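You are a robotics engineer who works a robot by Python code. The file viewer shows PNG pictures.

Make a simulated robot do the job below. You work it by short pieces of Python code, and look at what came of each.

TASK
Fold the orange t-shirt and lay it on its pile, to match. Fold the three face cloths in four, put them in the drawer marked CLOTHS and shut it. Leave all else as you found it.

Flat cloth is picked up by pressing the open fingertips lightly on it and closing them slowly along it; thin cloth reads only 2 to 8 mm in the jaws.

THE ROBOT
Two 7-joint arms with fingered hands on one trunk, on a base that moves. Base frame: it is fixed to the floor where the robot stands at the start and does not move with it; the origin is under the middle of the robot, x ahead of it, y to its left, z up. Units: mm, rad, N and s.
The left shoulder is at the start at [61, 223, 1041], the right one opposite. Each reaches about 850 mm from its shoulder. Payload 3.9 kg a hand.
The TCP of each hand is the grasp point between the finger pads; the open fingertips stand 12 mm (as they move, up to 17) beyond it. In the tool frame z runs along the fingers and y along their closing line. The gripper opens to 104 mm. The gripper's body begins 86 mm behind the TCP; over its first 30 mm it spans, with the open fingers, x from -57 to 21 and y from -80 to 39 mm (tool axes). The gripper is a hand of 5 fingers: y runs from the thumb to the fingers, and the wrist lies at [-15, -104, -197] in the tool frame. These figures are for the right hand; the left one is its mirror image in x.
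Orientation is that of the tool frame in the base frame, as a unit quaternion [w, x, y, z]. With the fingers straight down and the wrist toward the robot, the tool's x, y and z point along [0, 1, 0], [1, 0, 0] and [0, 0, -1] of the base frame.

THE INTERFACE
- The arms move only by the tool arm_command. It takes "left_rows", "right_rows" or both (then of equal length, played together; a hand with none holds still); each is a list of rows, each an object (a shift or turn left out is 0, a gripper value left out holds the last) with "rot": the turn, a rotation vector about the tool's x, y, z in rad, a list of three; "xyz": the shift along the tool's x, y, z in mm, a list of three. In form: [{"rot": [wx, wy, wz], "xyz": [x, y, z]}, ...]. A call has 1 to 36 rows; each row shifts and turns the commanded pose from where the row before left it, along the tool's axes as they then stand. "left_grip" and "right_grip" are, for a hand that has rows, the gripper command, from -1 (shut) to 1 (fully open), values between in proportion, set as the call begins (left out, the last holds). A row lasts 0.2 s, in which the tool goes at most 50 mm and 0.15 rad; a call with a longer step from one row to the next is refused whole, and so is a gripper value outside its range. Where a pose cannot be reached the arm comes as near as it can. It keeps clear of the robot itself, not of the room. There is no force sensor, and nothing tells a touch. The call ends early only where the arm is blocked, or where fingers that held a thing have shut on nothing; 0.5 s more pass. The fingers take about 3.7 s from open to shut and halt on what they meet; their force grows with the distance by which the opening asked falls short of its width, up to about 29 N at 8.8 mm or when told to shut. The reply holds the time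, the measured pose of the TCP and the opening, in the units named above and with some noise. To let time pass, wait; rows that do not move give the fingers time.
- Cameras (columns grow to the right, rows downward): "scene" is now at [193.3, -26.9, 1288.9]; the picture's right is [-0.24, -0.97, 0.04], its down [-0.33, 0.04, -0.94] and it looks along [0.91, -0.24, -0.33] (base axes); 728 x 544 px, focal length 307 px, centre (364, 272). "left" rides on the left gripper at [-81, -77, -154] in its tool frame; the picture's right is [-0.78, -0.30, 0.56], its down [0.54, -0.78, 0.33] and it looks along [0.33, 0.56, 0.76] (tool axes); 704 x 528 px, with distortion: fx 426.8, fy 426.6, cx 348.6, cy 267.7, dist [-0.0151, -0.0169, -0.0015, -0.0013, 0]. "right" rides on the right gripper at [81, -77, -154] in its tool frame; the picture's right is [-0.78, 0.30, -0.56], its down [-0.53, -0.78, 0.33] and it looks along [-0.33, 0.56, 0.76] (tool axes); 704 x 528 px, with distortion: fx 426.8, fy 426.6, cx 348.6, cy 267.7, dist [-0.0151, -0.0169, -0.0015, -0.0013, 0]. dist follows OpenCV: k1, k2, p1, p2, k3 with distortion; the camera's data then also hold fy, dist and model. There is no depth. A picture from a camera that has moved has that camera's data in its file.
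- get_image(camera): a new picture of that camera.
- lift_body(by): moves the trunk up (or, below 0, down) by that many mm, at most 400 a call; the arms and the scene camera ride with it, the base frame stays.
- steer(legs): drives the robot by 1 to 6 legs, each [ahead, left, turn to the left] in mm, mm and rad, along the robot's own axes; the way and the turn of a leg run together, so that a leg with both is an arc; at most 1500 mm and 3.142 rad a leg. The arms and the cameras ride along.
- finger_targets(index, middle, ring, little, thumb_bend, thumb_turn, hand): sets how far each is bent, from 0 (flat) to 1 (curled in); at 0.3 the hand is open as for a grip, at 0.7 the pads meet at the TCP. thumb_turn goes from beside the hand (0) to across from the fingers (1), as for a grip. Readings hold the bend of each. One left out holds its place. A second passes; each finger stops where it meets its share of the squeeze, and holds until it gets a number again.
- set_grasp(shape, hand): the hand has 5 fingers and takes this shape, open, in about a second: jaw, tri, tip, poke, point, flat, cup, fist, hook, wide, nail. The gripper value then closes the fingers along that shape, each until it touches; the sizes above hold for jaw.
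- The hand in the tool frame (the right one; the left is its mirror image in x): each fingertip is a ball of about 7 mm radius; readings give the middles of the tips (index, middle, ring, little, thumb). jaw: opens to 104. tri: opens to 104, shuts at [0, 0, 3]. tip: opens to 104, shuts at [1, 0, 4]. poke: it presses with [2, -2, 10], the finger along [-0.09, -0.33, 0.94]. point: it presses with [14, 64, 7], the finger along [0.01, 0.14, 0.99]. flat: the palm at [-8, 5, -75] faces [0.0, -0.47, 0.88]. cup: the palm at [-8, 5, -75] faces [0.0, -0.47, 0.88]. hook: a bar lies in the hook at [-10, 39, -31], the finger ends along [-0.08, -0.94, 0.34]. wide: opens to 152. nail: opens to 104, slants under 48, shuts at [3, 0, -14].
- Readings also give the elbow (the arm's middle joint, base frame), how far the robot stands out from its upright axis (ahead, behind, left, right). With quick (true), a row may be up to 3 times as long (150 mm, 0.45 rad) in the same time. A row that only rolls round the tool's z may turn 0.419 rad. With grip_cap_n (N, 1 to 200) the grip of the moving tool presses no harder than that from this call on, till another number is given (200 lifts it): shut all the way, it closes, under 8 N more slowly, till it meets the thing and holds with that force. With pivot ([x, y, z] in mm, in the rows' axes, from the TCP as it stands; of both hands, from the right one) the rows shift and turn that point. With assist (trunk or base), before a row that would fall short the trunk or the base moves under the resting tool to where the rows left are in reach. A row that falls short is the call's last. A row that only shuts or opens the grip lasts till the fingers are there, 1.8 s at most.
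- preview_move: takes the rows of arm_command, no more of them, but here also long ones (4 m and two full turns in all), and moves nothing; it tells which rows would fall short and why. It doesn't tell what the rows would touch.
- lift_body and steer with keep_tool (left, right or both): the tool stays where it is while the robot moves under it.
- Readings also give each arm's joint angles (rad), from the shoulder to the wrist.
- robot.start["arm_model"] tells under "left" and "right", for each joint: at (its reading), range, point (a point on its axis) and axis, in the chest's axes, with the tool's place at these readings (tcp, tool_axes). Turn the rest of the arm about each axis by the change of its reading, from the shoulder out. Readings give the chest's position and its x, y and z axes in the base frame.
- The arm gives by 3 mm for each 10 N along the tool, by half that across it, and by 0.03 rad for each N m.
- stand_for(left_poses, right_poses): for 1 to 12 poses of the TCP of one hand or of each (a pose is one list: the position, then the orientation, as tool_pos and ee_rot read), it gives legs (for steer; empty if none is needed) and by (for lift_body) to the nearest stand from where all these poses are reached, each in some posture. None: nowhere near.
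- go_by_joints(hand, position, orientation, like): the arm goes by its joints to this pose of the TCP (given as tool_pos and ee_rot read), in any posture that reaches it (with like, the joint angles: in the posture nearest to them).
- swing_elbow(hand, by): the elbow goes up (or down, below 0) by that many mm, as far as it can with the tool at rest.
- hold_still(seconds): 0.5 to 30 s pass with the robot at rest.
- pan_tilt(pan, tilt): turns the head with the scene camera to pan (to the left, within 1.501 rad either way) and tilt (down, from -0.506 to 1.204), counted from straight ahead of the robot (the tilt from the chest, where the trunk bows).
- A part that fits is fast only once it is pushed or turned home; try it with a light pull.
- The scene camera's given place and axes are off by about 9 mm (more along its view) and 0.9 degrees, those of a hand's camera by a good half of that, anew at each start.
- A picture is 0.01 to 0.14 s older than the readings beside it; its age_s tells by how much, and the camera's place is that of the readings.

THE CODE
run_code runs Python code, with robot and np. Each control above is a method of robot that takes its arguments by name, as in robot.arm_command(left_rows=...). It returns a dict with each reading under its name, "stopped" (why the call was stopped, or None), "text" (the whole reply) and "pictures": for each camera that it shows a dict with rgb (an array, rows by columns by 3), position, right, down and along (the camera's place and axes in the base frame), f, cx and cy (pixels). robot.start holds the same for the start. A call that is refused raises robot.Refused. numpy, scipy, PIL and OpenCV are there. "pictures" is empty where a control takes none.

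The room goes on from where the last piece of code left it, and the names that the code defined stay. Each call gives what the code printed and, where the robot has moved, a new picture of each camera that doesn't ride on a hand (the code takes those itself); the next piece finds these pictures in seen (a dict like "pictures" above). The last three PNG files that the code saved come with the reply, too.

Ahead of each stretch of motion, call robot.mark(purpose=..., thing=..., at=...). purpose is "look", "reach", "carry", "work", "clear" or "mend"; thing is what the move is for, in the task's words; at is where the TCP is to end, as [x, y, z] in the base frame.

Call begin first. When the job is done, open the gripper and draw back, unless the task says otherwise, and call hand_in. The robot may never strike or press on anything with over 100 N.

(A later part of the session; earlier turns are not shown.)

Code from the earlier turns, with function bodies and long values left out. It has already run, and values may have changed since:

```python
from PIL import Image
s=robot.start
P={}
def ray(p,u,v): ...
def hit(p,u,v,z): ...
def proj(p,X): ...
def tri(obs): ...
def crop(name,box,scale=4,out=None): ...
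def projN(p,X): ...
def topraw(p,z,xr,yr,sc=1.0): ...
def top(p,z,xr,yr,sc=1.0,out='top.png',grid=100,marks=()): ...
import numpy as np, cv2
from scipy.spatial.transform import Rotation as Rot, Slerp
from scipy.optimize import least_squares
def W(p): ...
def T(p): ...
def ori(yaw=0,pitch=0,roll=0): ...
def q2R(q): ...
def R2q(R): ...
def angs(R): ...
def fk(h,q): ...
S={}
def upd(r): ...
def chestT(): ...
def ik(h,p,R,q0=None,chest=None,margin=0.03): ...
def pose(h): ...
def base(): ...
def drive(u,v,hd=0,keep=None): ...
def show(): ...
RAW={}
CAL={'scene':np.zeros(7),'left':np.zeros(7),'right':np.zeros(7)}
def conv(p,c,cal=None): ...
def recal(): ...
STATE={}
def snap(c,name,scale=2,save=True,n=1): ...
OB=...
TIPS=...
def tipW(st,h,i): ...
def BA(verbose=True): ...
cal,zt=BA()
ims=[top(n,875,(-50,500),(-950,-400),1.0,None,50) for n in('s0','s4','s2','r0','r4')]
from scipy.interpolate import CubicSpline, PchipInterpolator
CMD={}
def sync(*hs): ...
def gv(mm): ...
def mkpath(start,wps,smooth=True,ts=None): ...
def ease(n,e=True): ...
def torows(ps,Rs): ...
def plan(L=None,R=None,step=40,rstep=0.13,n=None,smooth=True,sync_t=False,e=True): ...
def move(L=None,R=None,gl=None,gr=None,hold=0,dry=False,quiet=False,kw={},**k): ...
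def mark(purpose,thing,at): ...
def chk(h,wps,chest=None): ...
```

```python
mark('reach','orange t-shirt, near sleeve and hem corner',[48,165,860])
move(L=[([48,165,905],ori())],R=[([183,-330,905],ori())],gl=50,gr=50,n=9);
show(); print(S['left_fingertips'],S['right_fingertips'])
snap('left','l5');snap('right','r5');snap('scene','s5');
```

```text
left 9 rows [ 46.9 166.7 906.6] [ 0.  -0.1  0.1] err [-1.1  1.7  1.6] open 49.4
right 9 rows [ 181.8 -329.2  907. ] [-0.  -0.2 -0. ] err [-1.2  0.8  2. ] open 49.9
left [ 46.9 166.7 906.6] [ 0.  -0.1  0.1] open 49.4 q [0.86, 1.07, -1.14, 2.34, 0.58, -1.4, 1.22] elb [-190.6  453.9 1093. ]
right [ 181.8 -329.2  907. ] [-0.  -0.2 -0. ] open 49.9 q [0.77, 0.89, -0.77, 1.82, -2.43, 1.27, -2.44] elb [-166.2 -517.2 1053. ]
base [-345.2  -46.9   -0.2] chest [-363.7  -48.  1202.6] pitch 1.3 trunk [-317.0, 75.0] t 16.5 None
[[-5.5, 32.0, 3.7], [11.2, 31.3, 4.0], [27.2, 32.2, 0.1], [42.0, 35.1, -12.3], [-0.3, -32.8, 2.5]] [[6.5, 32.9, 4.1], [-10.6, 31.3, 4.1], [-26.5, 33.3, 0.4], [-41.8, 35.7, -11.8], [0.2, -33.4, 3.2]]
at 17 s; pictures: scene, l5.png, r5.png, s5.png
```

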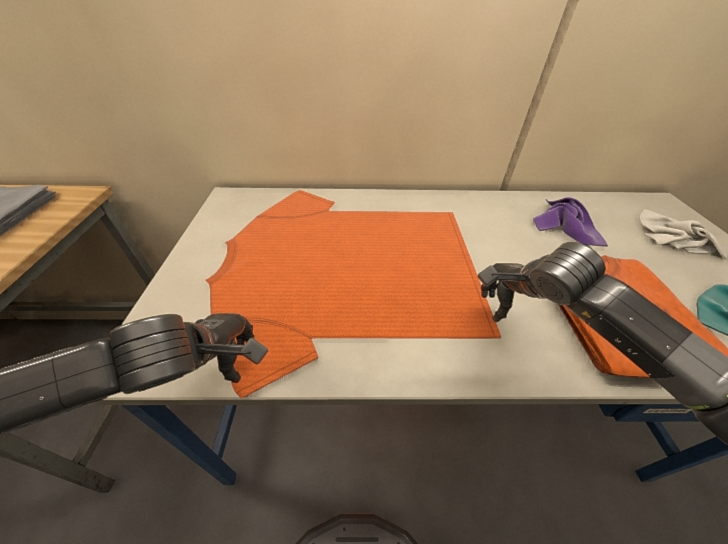

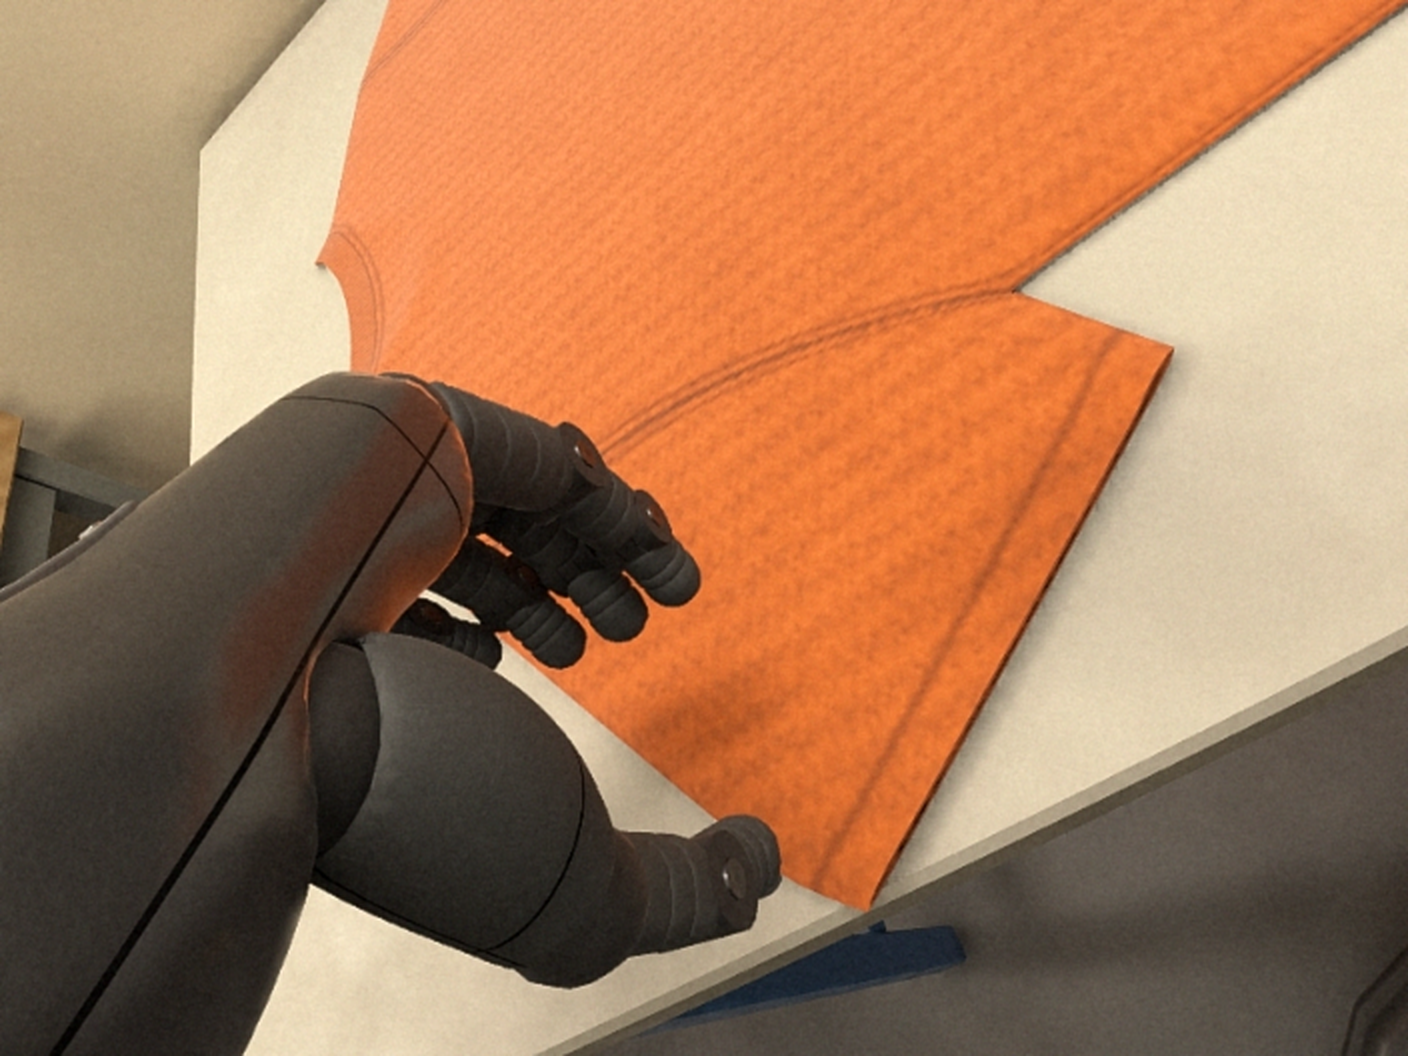

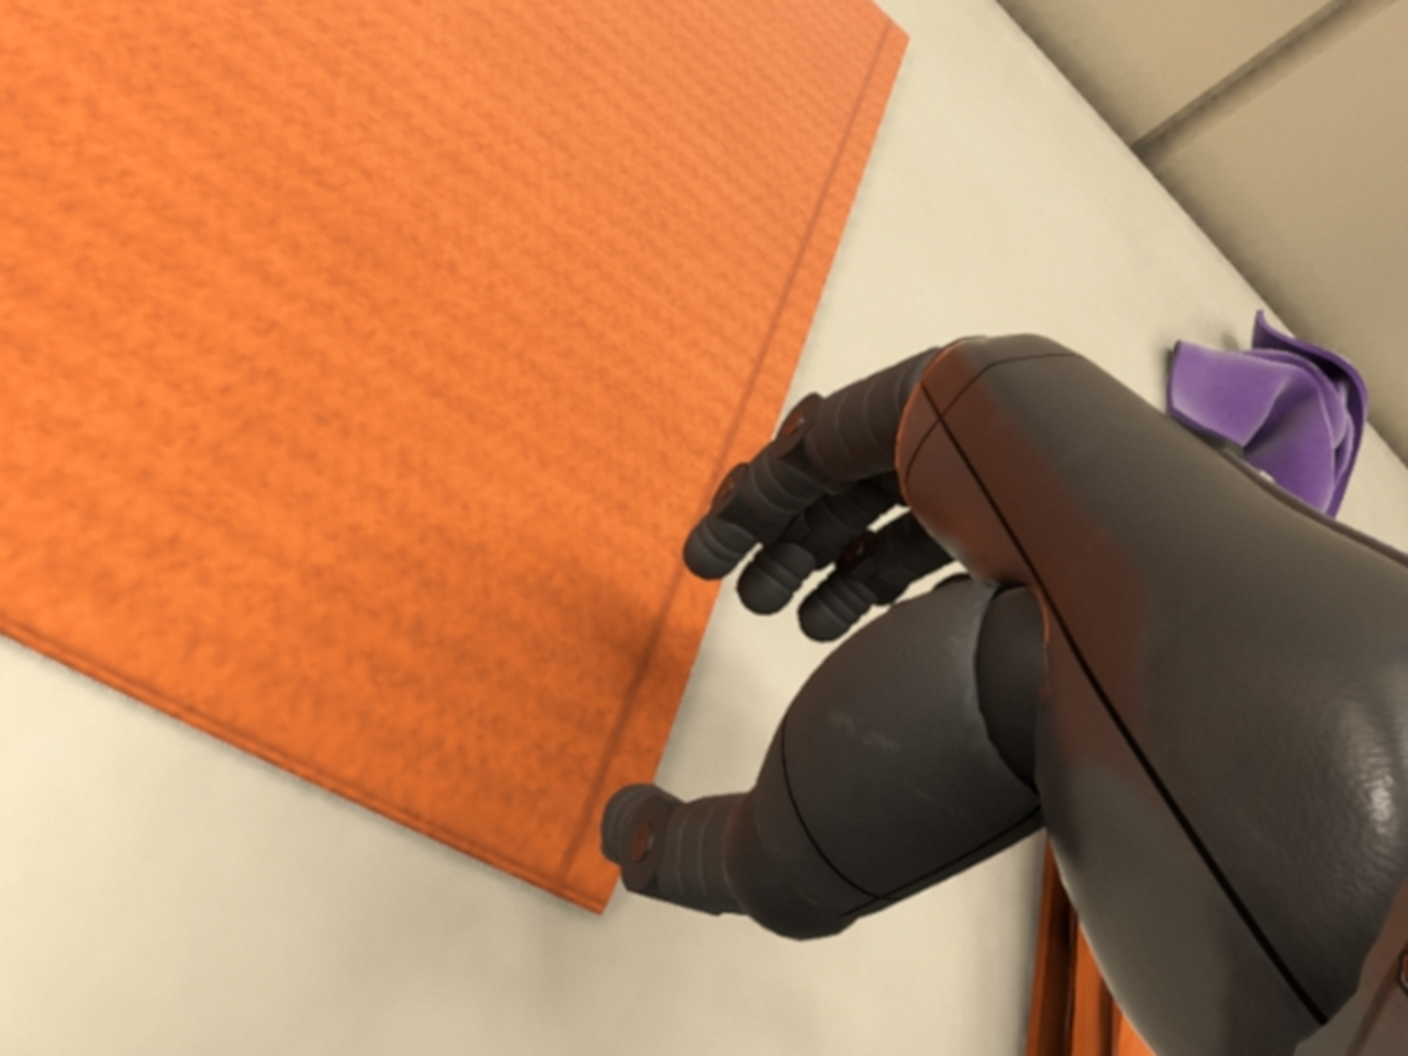

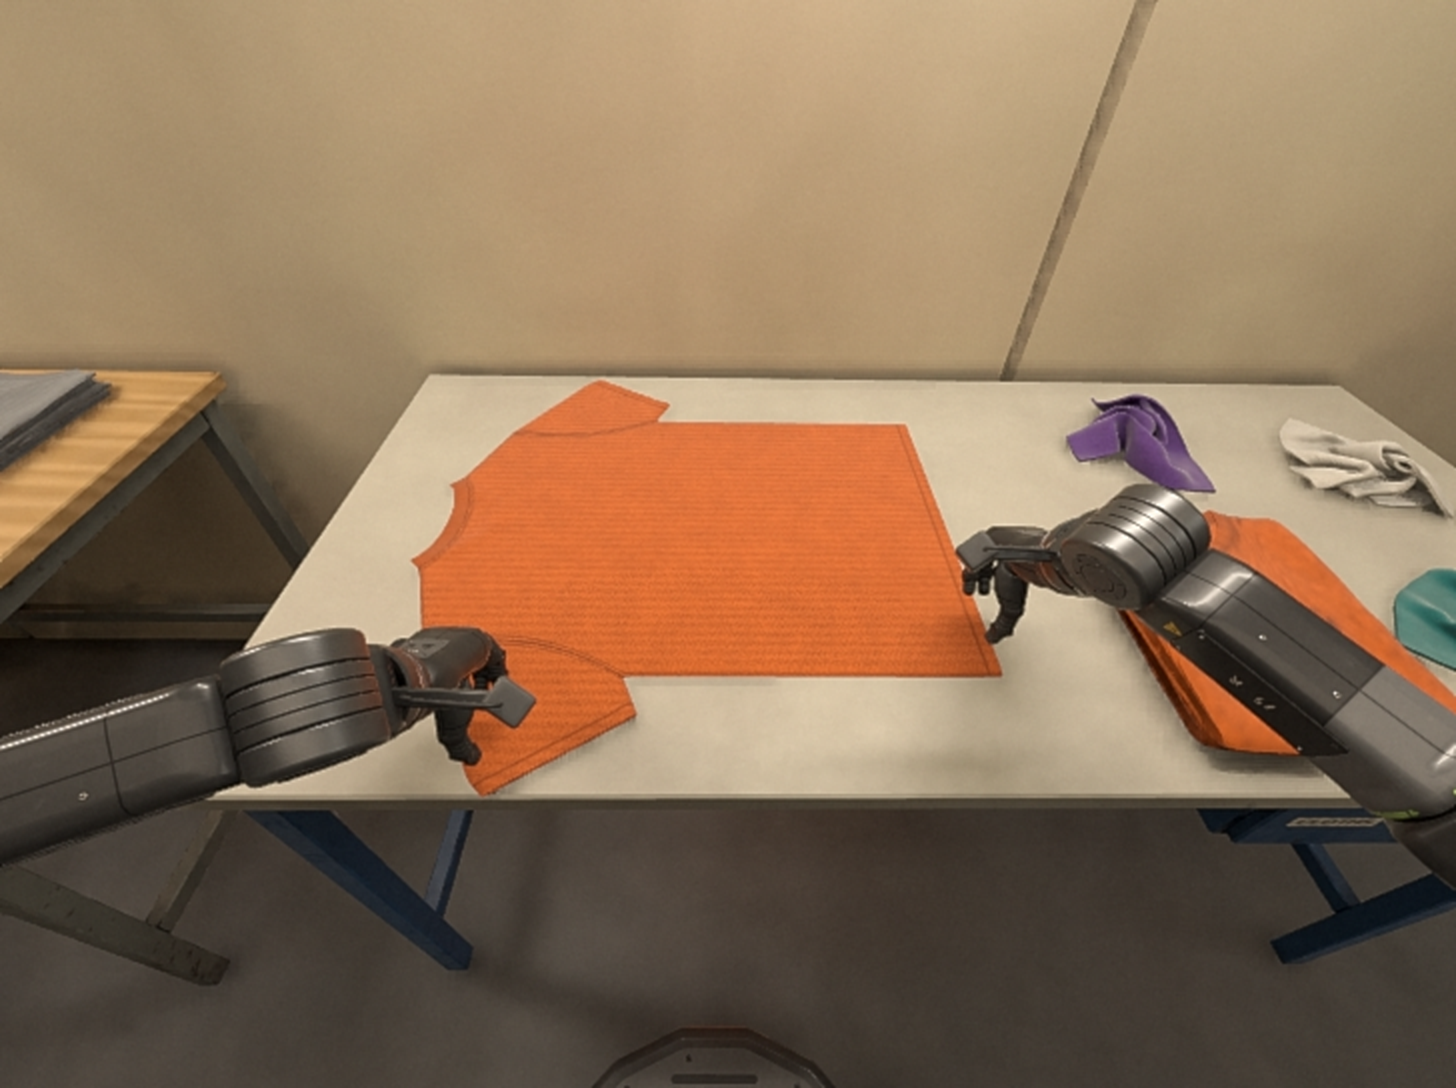

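```python
OB['A'].append(('r5',602,913)); OB['B'].append(('r5',909,38)); OB['C'].append(('l5',869,909)); OB['D'].append(('l5',1174,349)); OB['tI'].append(('l5',201,151))
OB['G2']=[('s5',451,485),('l5',316,263),('l0',466,24)]
OB['AP']=[('s5',625,677),('l5',1016,291),('s0',593,693)]
TIPS+=[('l5','left',0,671,577),('l5','left',1,618,612),('l5','left',2,557,639),('r5','right',0,712,550),('r5','right',1,766,586),('r5','right',2,826,613),('l5','left',4,746,850),('r5','right',4,636,820),('s5','right',4,994,635),('s5','left',4,472,756)]
cal,zt=BA(); CAL.update(cal); recal()
```

```text
C s4 [-1.3  1.2]
tJ s2 [-2.   0.4]
tip s4 left 4 [0.5 0.1]
tip s4 right 4 [-0.1 -0.1]
tip s0 left 4 [ 0.9 -1.8]
tip s0 right 4 [-0.7 -2.1]
tip s2 right 4 [ 0.7 -0.4]
tip l4 left 0 [-0.3  3.5]
tip r4 right 0 [0.4 0.9]
tip l4 left 1 [-0.2 -1.4]
tip r4 right 1 [ 2.3 -0.6]
tip l4 left 2 [-0.6 -0.6]
tip r4 right 2 [0.6 0.9]
tip l5 left 0 [-0.2  0.2]
tip l5 left 1 [1.  1.8]
tip l5 left 2 [2.1 1.2]
tip r5 right 0 [-0.1 -1.3]
tip r5 right 1 [-1.1  1.9]
tip r5 right 2 [-1.5 -0.6]
tip l5 left 4 [-2.6  0.9]
tip r5 right 4 [2.4 2.4]
tip s5 right 4 [-1.   0.7]
tip s5 left 4 [-0.  -0.4]
zt 842.2746761309921 +- 1.4521983938045406
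scene [0.09, 0.77, -0.7] [-2.  -5.6  3.9]
left [-0.12, 0.29, 0.34] [ 1.5 -1.9  2.7]
right [-0.19, -0.51, -0.16] [1.3 3.6 1.7]
{'A': [141.0, -357.0], 'B': [634.0, -354.0], 'C': [3.0, 170.0], 'D': [90.0, 36.0], 'E': [766.0, 175.0], 'F': [686.0, 42.0], 'G': [308.0, 346.0], 'H': [172.0, 284.0], 'tI': [776.0, 485.0], 'tJ': [790.0, -1203.0], 'tK': [2.0, 477.0], 'G2': [457.0, 345.0], 'AP': [133.0, 56.0]}
at 17 s; pictures: none, as the robot has not moved
```

```python
def tips(h): return np.array(S[h+'_fingertips'])
for z in(860,855,852):
    move(L=[([49,164,z-2],)],R=[([181,-330,z-2],)],step=15)
    print(tips('left')[[0,1,4]].tolist(),tips('right')[[0,1,4]].tolist())
    if min(pose('left')[0][2],pose('right')[0][2])-(z-2)>3.2: break
snap('left','l6',1.5);snap('right','r6',1.5);
```

```text
left 5 rows [ 47.6 165.2 858.9] [-0.  -0.1  0.1] err [-1.4  1.2  0.9] open 49.4
right 5 rows [ 180.  -329.2  859.2] [ 0.  -0.1  0.1] err [-1.   0.8  1.2] open 49.9
[[-5.5, 32.0, 3.7], [11.2, 31.3, 4.0], [-0.3, -32.8, 2.5]] [[6.5, 32.9, 4.1], [-10.6, 31.3, 4.1], [0.2, -33.4, 3.2]]
left 1 rows [ 48.  165.  854.3] [ 0.  -0.1  0.1] err [-1.   1.   1.3] open 49.4
right 1 rows [ 179.9 -329.5  854.3] [-0.  -0.2 -0. ] err [-1.1  0.5  1.3] open 49.9
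[[-5.5, 32.0, 3.7], [11.2, 31.3, 4.0], [-0.3, -32.8, 2.5]] [[6.5, 32.9, 4.1], [-10.6, 31.3, 4.1], [0.2, -33.4, 3.2]]
left 1 rows [ 47.6 165.  853.7] [0.  0.1 0.1] err [-1.4  1.   3.7] open 49.6
right 1 rows [ 179.6 -329.5  853.4] [-0.   0.2  0. ] err [-1.4  0.5  3.4] open 49.9
[[-5.5, 32.0, 3.7], [11.2, 31.3, 4.0], [-0.3, -32.8, 2.5]] [[6.5, 32.9, 4.1], [-10.6, 31.3, 4.1], [0.2, -33.4, 3.2]]
at 19 s; pictures: scene, l6.png, r6.png
```

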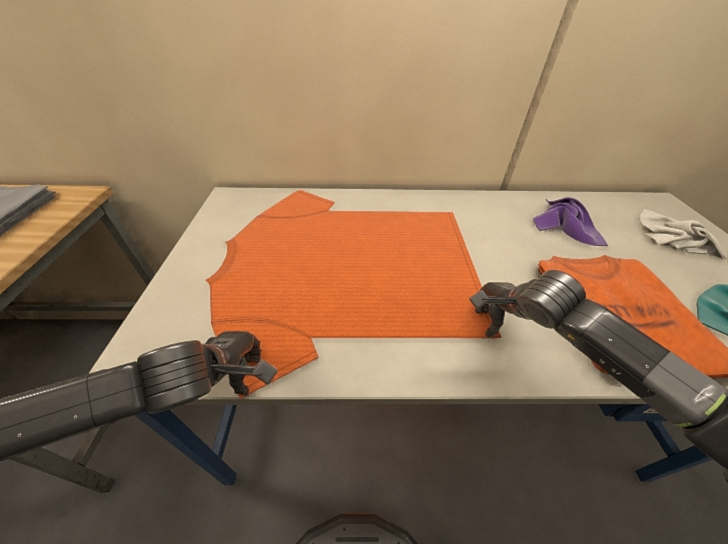

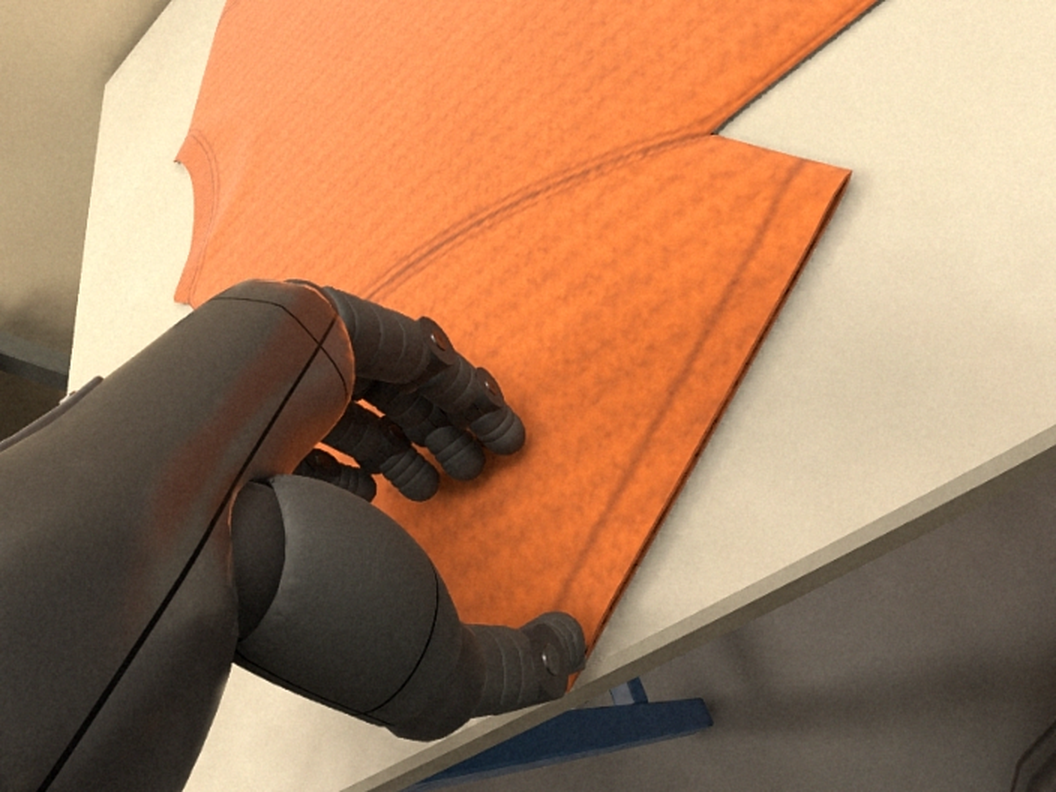

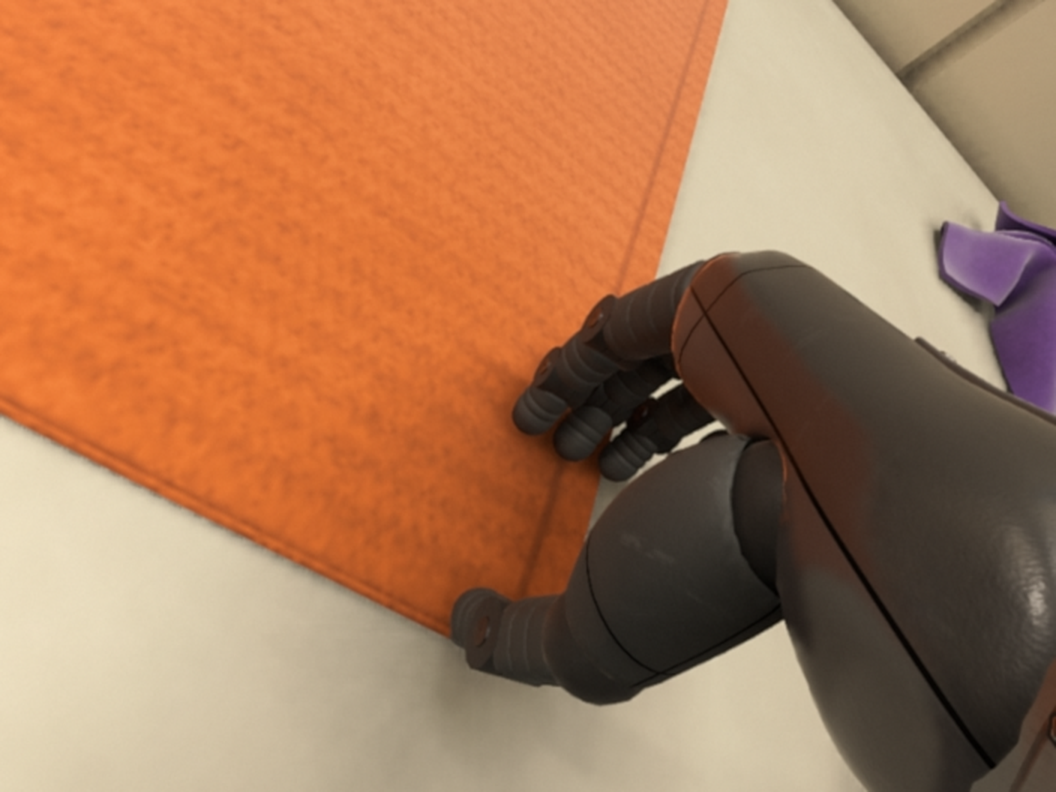

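```python
mark('work','orange t-shirt: pinch the near side',[49,164,853])
move(L=[([49,164,850],ori(0,1))],R=[([181,-330,850],ori(0,1))],gl=0,gr=0,hold=10)
print(tips('left').tolist(),tips('right').tolist())
snap('left','l6',1.5);snap('right','r6',1.5);
```

```text
left 11 rows [ 47.8 165.3 854.3] [ 0.   1.2 -0. ] err [-1.2  1.3  4.3] open 0.0
right 11 rows [ 179.7 -328.5  855.2] [0.  1.5 0.1] err [-1.3  1.5  5.2] open 0.0
[[-6.9, 3.1, 3.6], [13.1, 0.7, 2.8], [27.8, -0.4, 1.7], [43.2, 0.7, -11.7], [0.1, -10.9, 3.8]] [[6.6, 3.7, 4.7], [-12.0, 3.0, 3.9], [-27.5, 0.1, -0.3], [-42.5, 2.0, -11.8], [-0.1, -11.3, 4.1]]
at 22 s; pictures: scene, l6.png, r6.png
```

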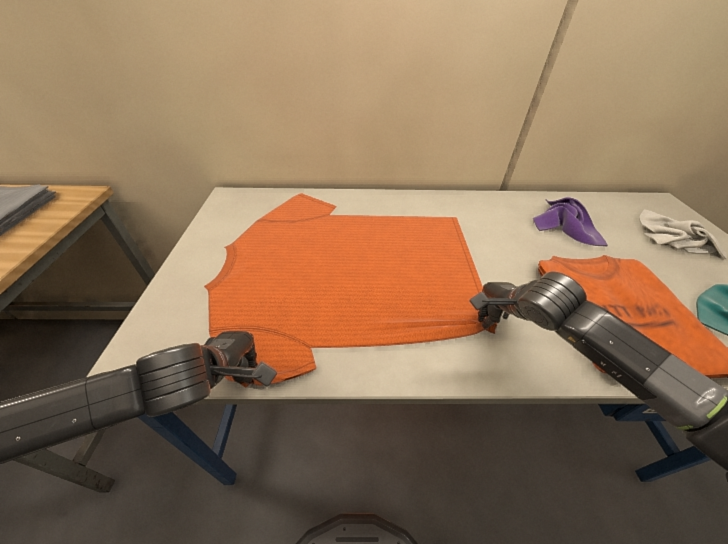

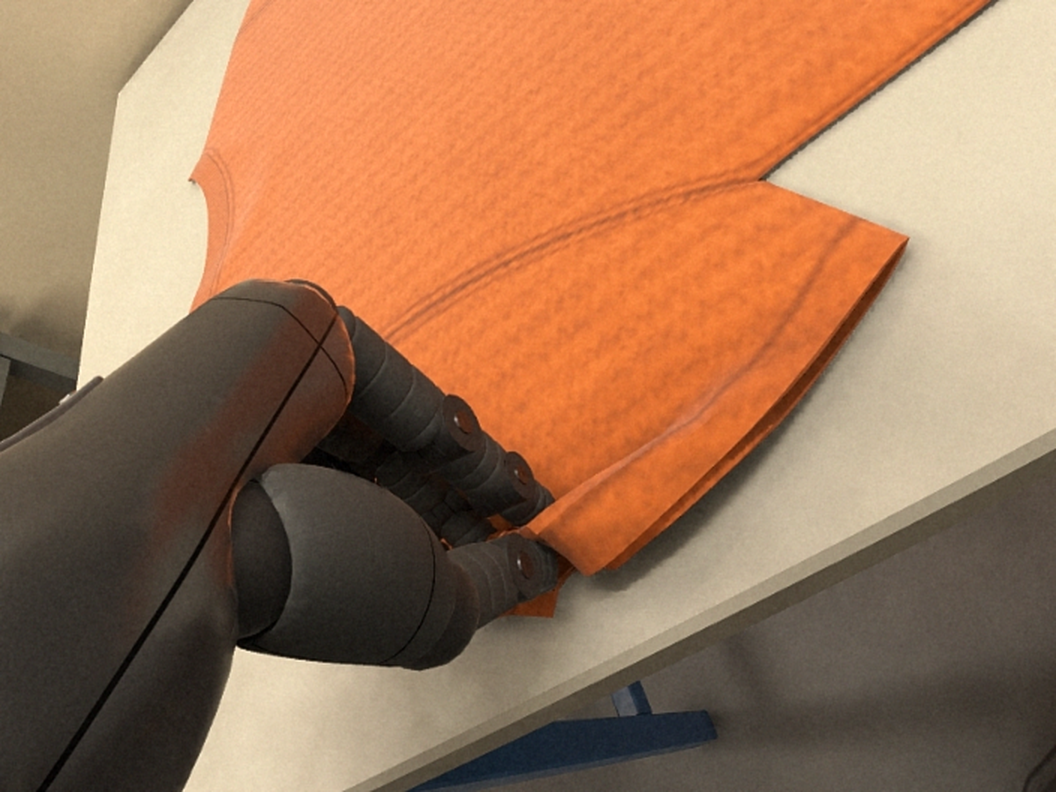

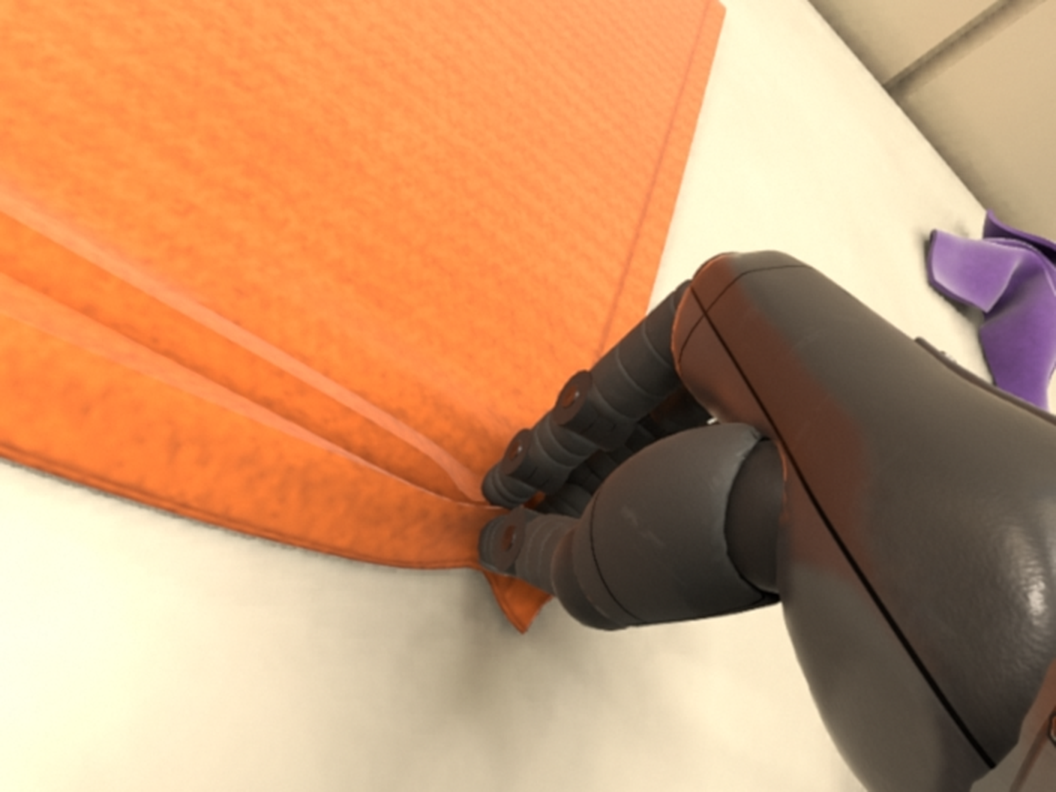

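```python
ZT=842
snap('scene','s6',save=False,n=3)
top('s6',845,(-50,800),(-900,500),1.1,'t0.png',50);
```

```text
at 22 s; pictures: t0.png
```

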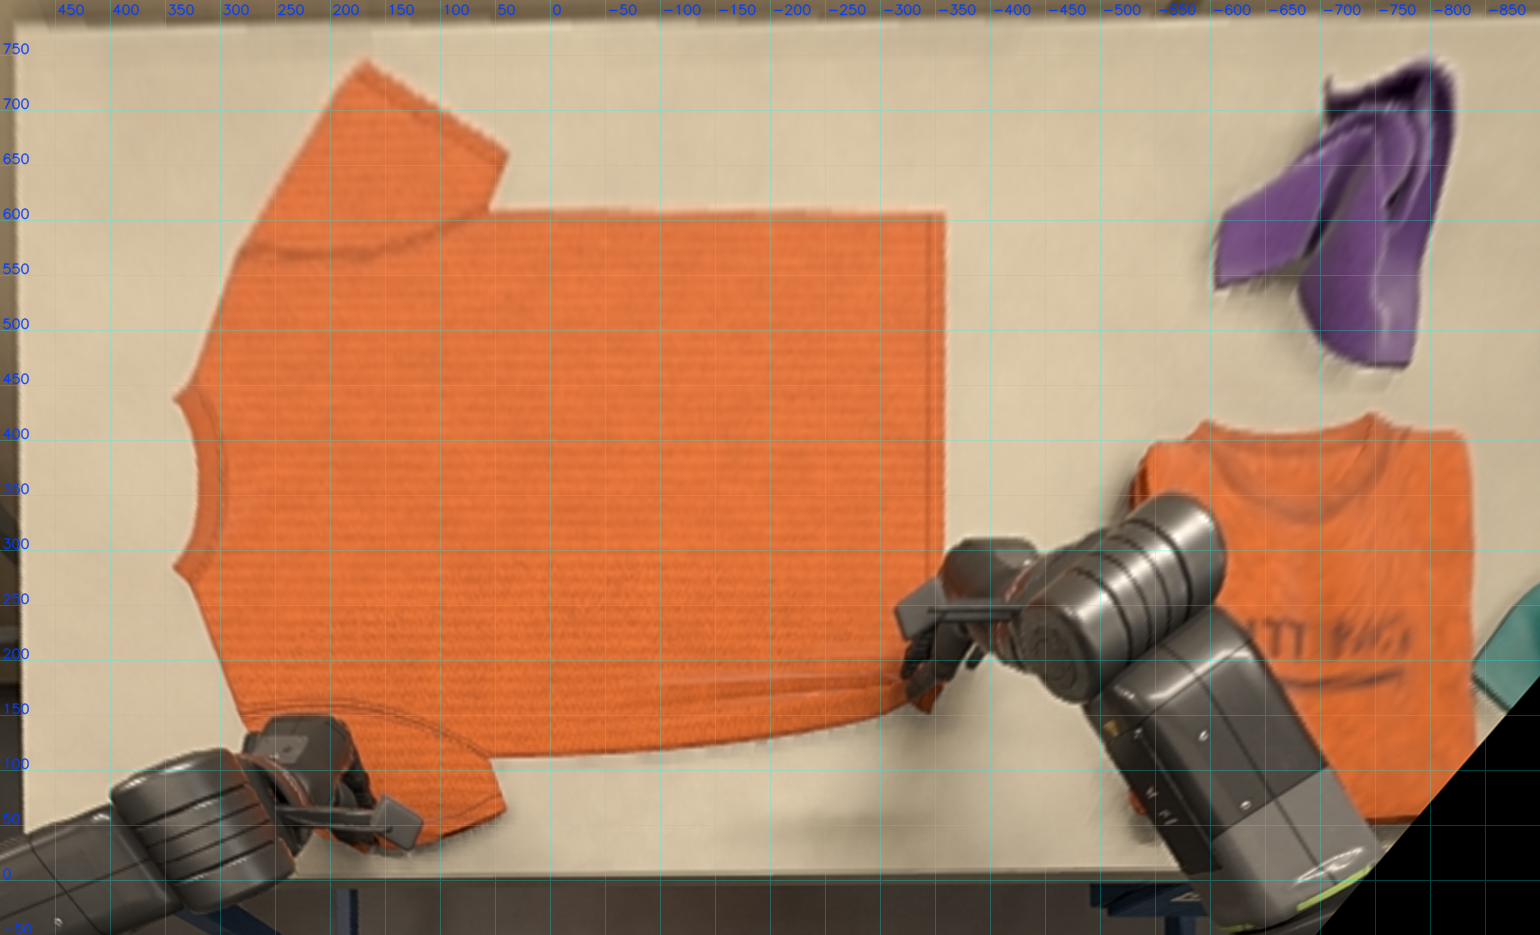

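```python
mark('work','orange t-shirt: fold the near side in',[383,165,872])
move(L=[([62,164,900],ori(0,1)),([125,164,975],ori(0,3)),([225,164,1010],ori(0,6))],R=[([184,-330,872],ori(0,1)),([198,-330,895],ori(0,1)),([225,-330,905],ori(0,1))],step=28,sync_t=[.2,.6,1])
snap('left','l7',1.5);snap('right','r7',1.5);snap('scene','s7');
```

```text
left 12 rows [ 224.5  164.6 1011. ] [-0.   5.9 -0. ] err [-0.5  0.6  1. ] open 0.0
right 12 rows [ 223.9 -329.5  906.1] [ 0.   1.1 -0. ] err [-1.1  0.5  1.1] open 0.0
at 26 s; pictures: scene, l7.png, r7.png, s7.png
```

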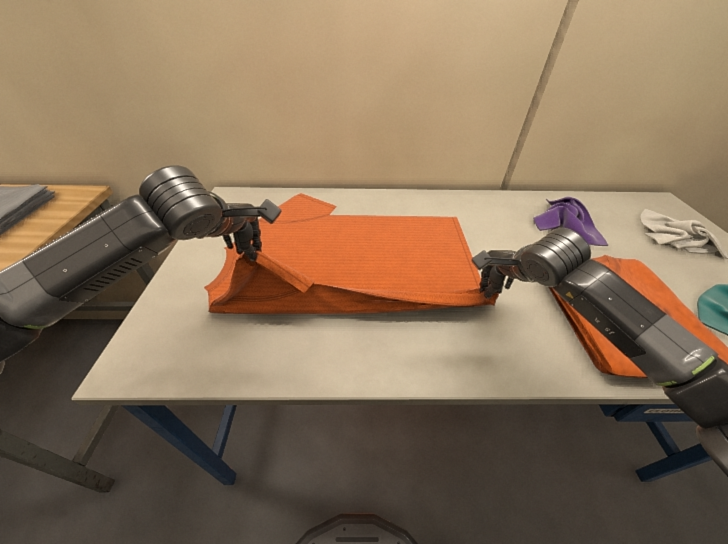

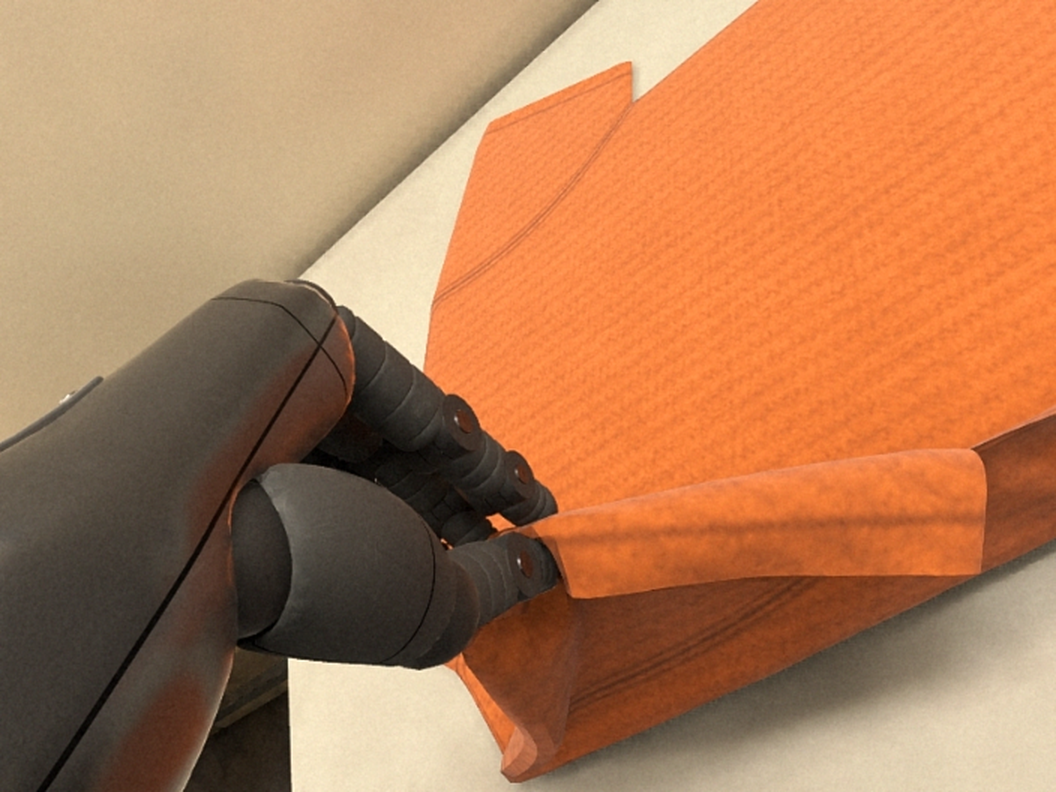

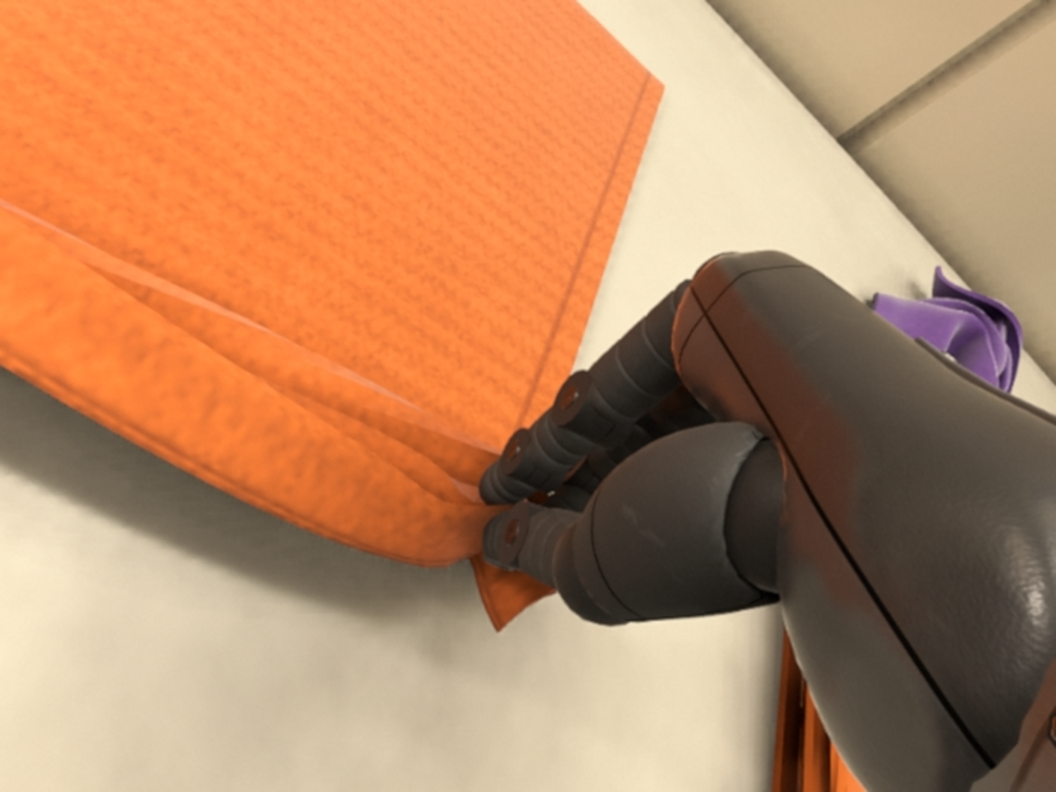

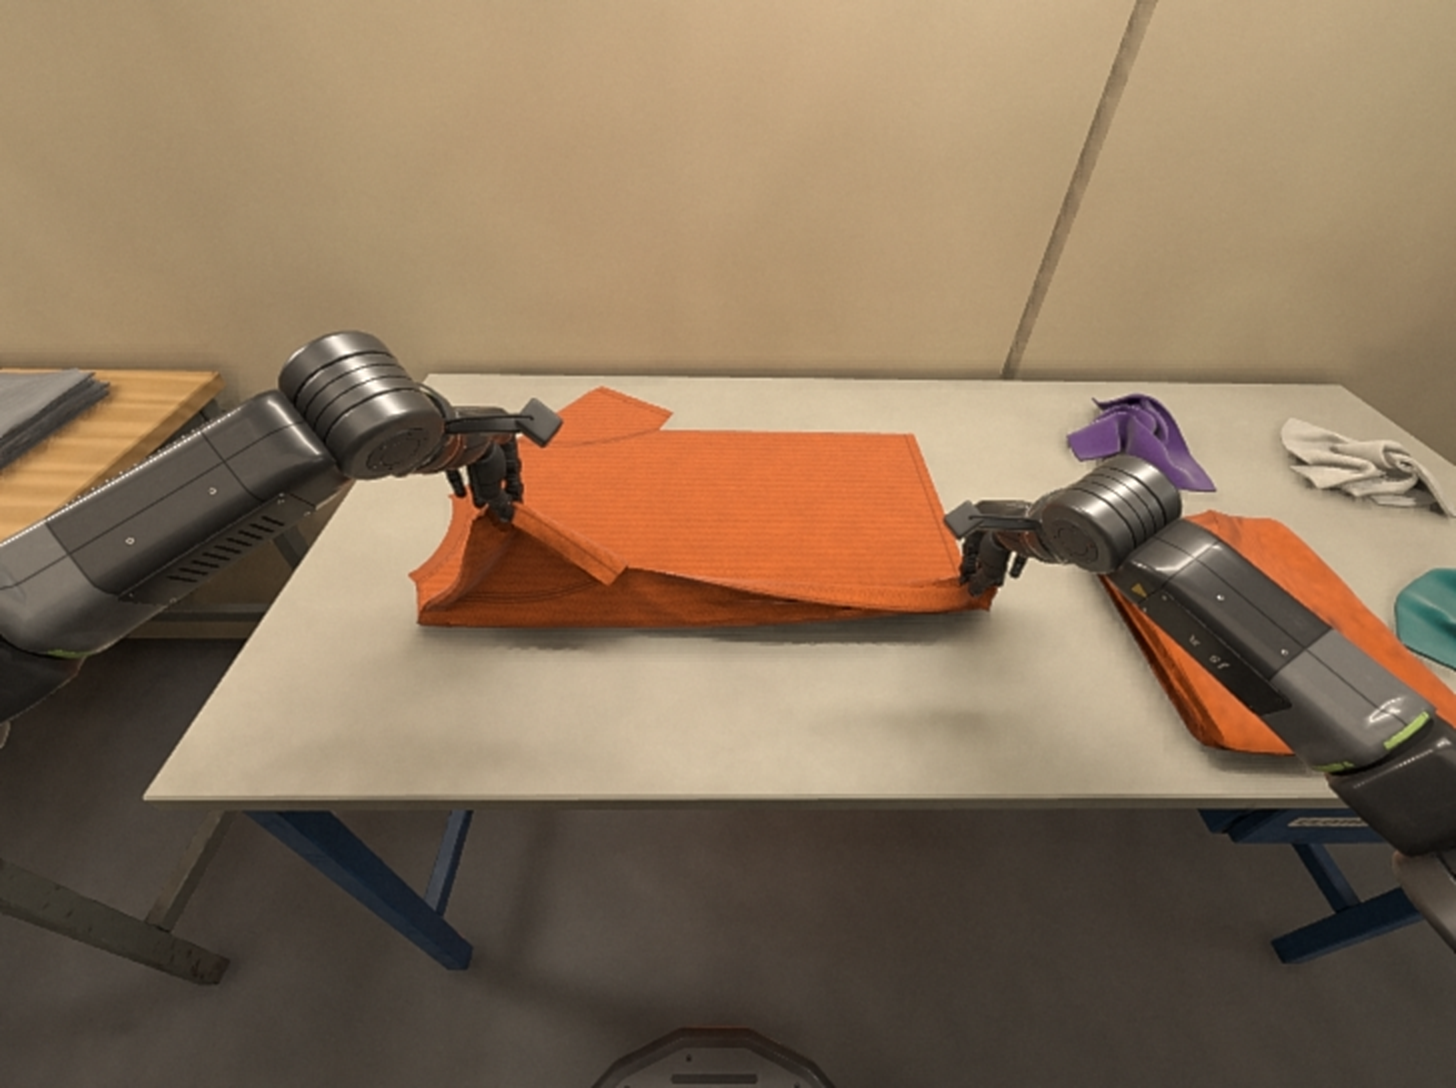

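```python
move(L=[([320,164,975],ori(0,12)),([378,164,915],ori(0,17)),([392,164,875],ori(0,18))],R=[([252,-330,898],ori(0,5)),([268,-330,884],ori(0,8)),([274,-330,872],ori(0,10))],step=28,sync_t=[.42,.8,1])
snap('left','l7',1.5);snap('right','r7',1.5);snap('scene','s7',save=False,n=2)
top('s7',848,(-50,800),(-600,500),1.3,'t0.png',50);
```

```text
left 11 rows [391.4 164.8 875.4] [ 0. 18.  0.] err [-0.6  0.8  0.4] open 0.0
right 11 rows [ 273.6 -329.2  873.4] [0.1 9.9 0.1] err [-0.4  0.8  1.4] open 0.0
at 29 s; pictures: scene, l7.png, r7.png, t0.png
```

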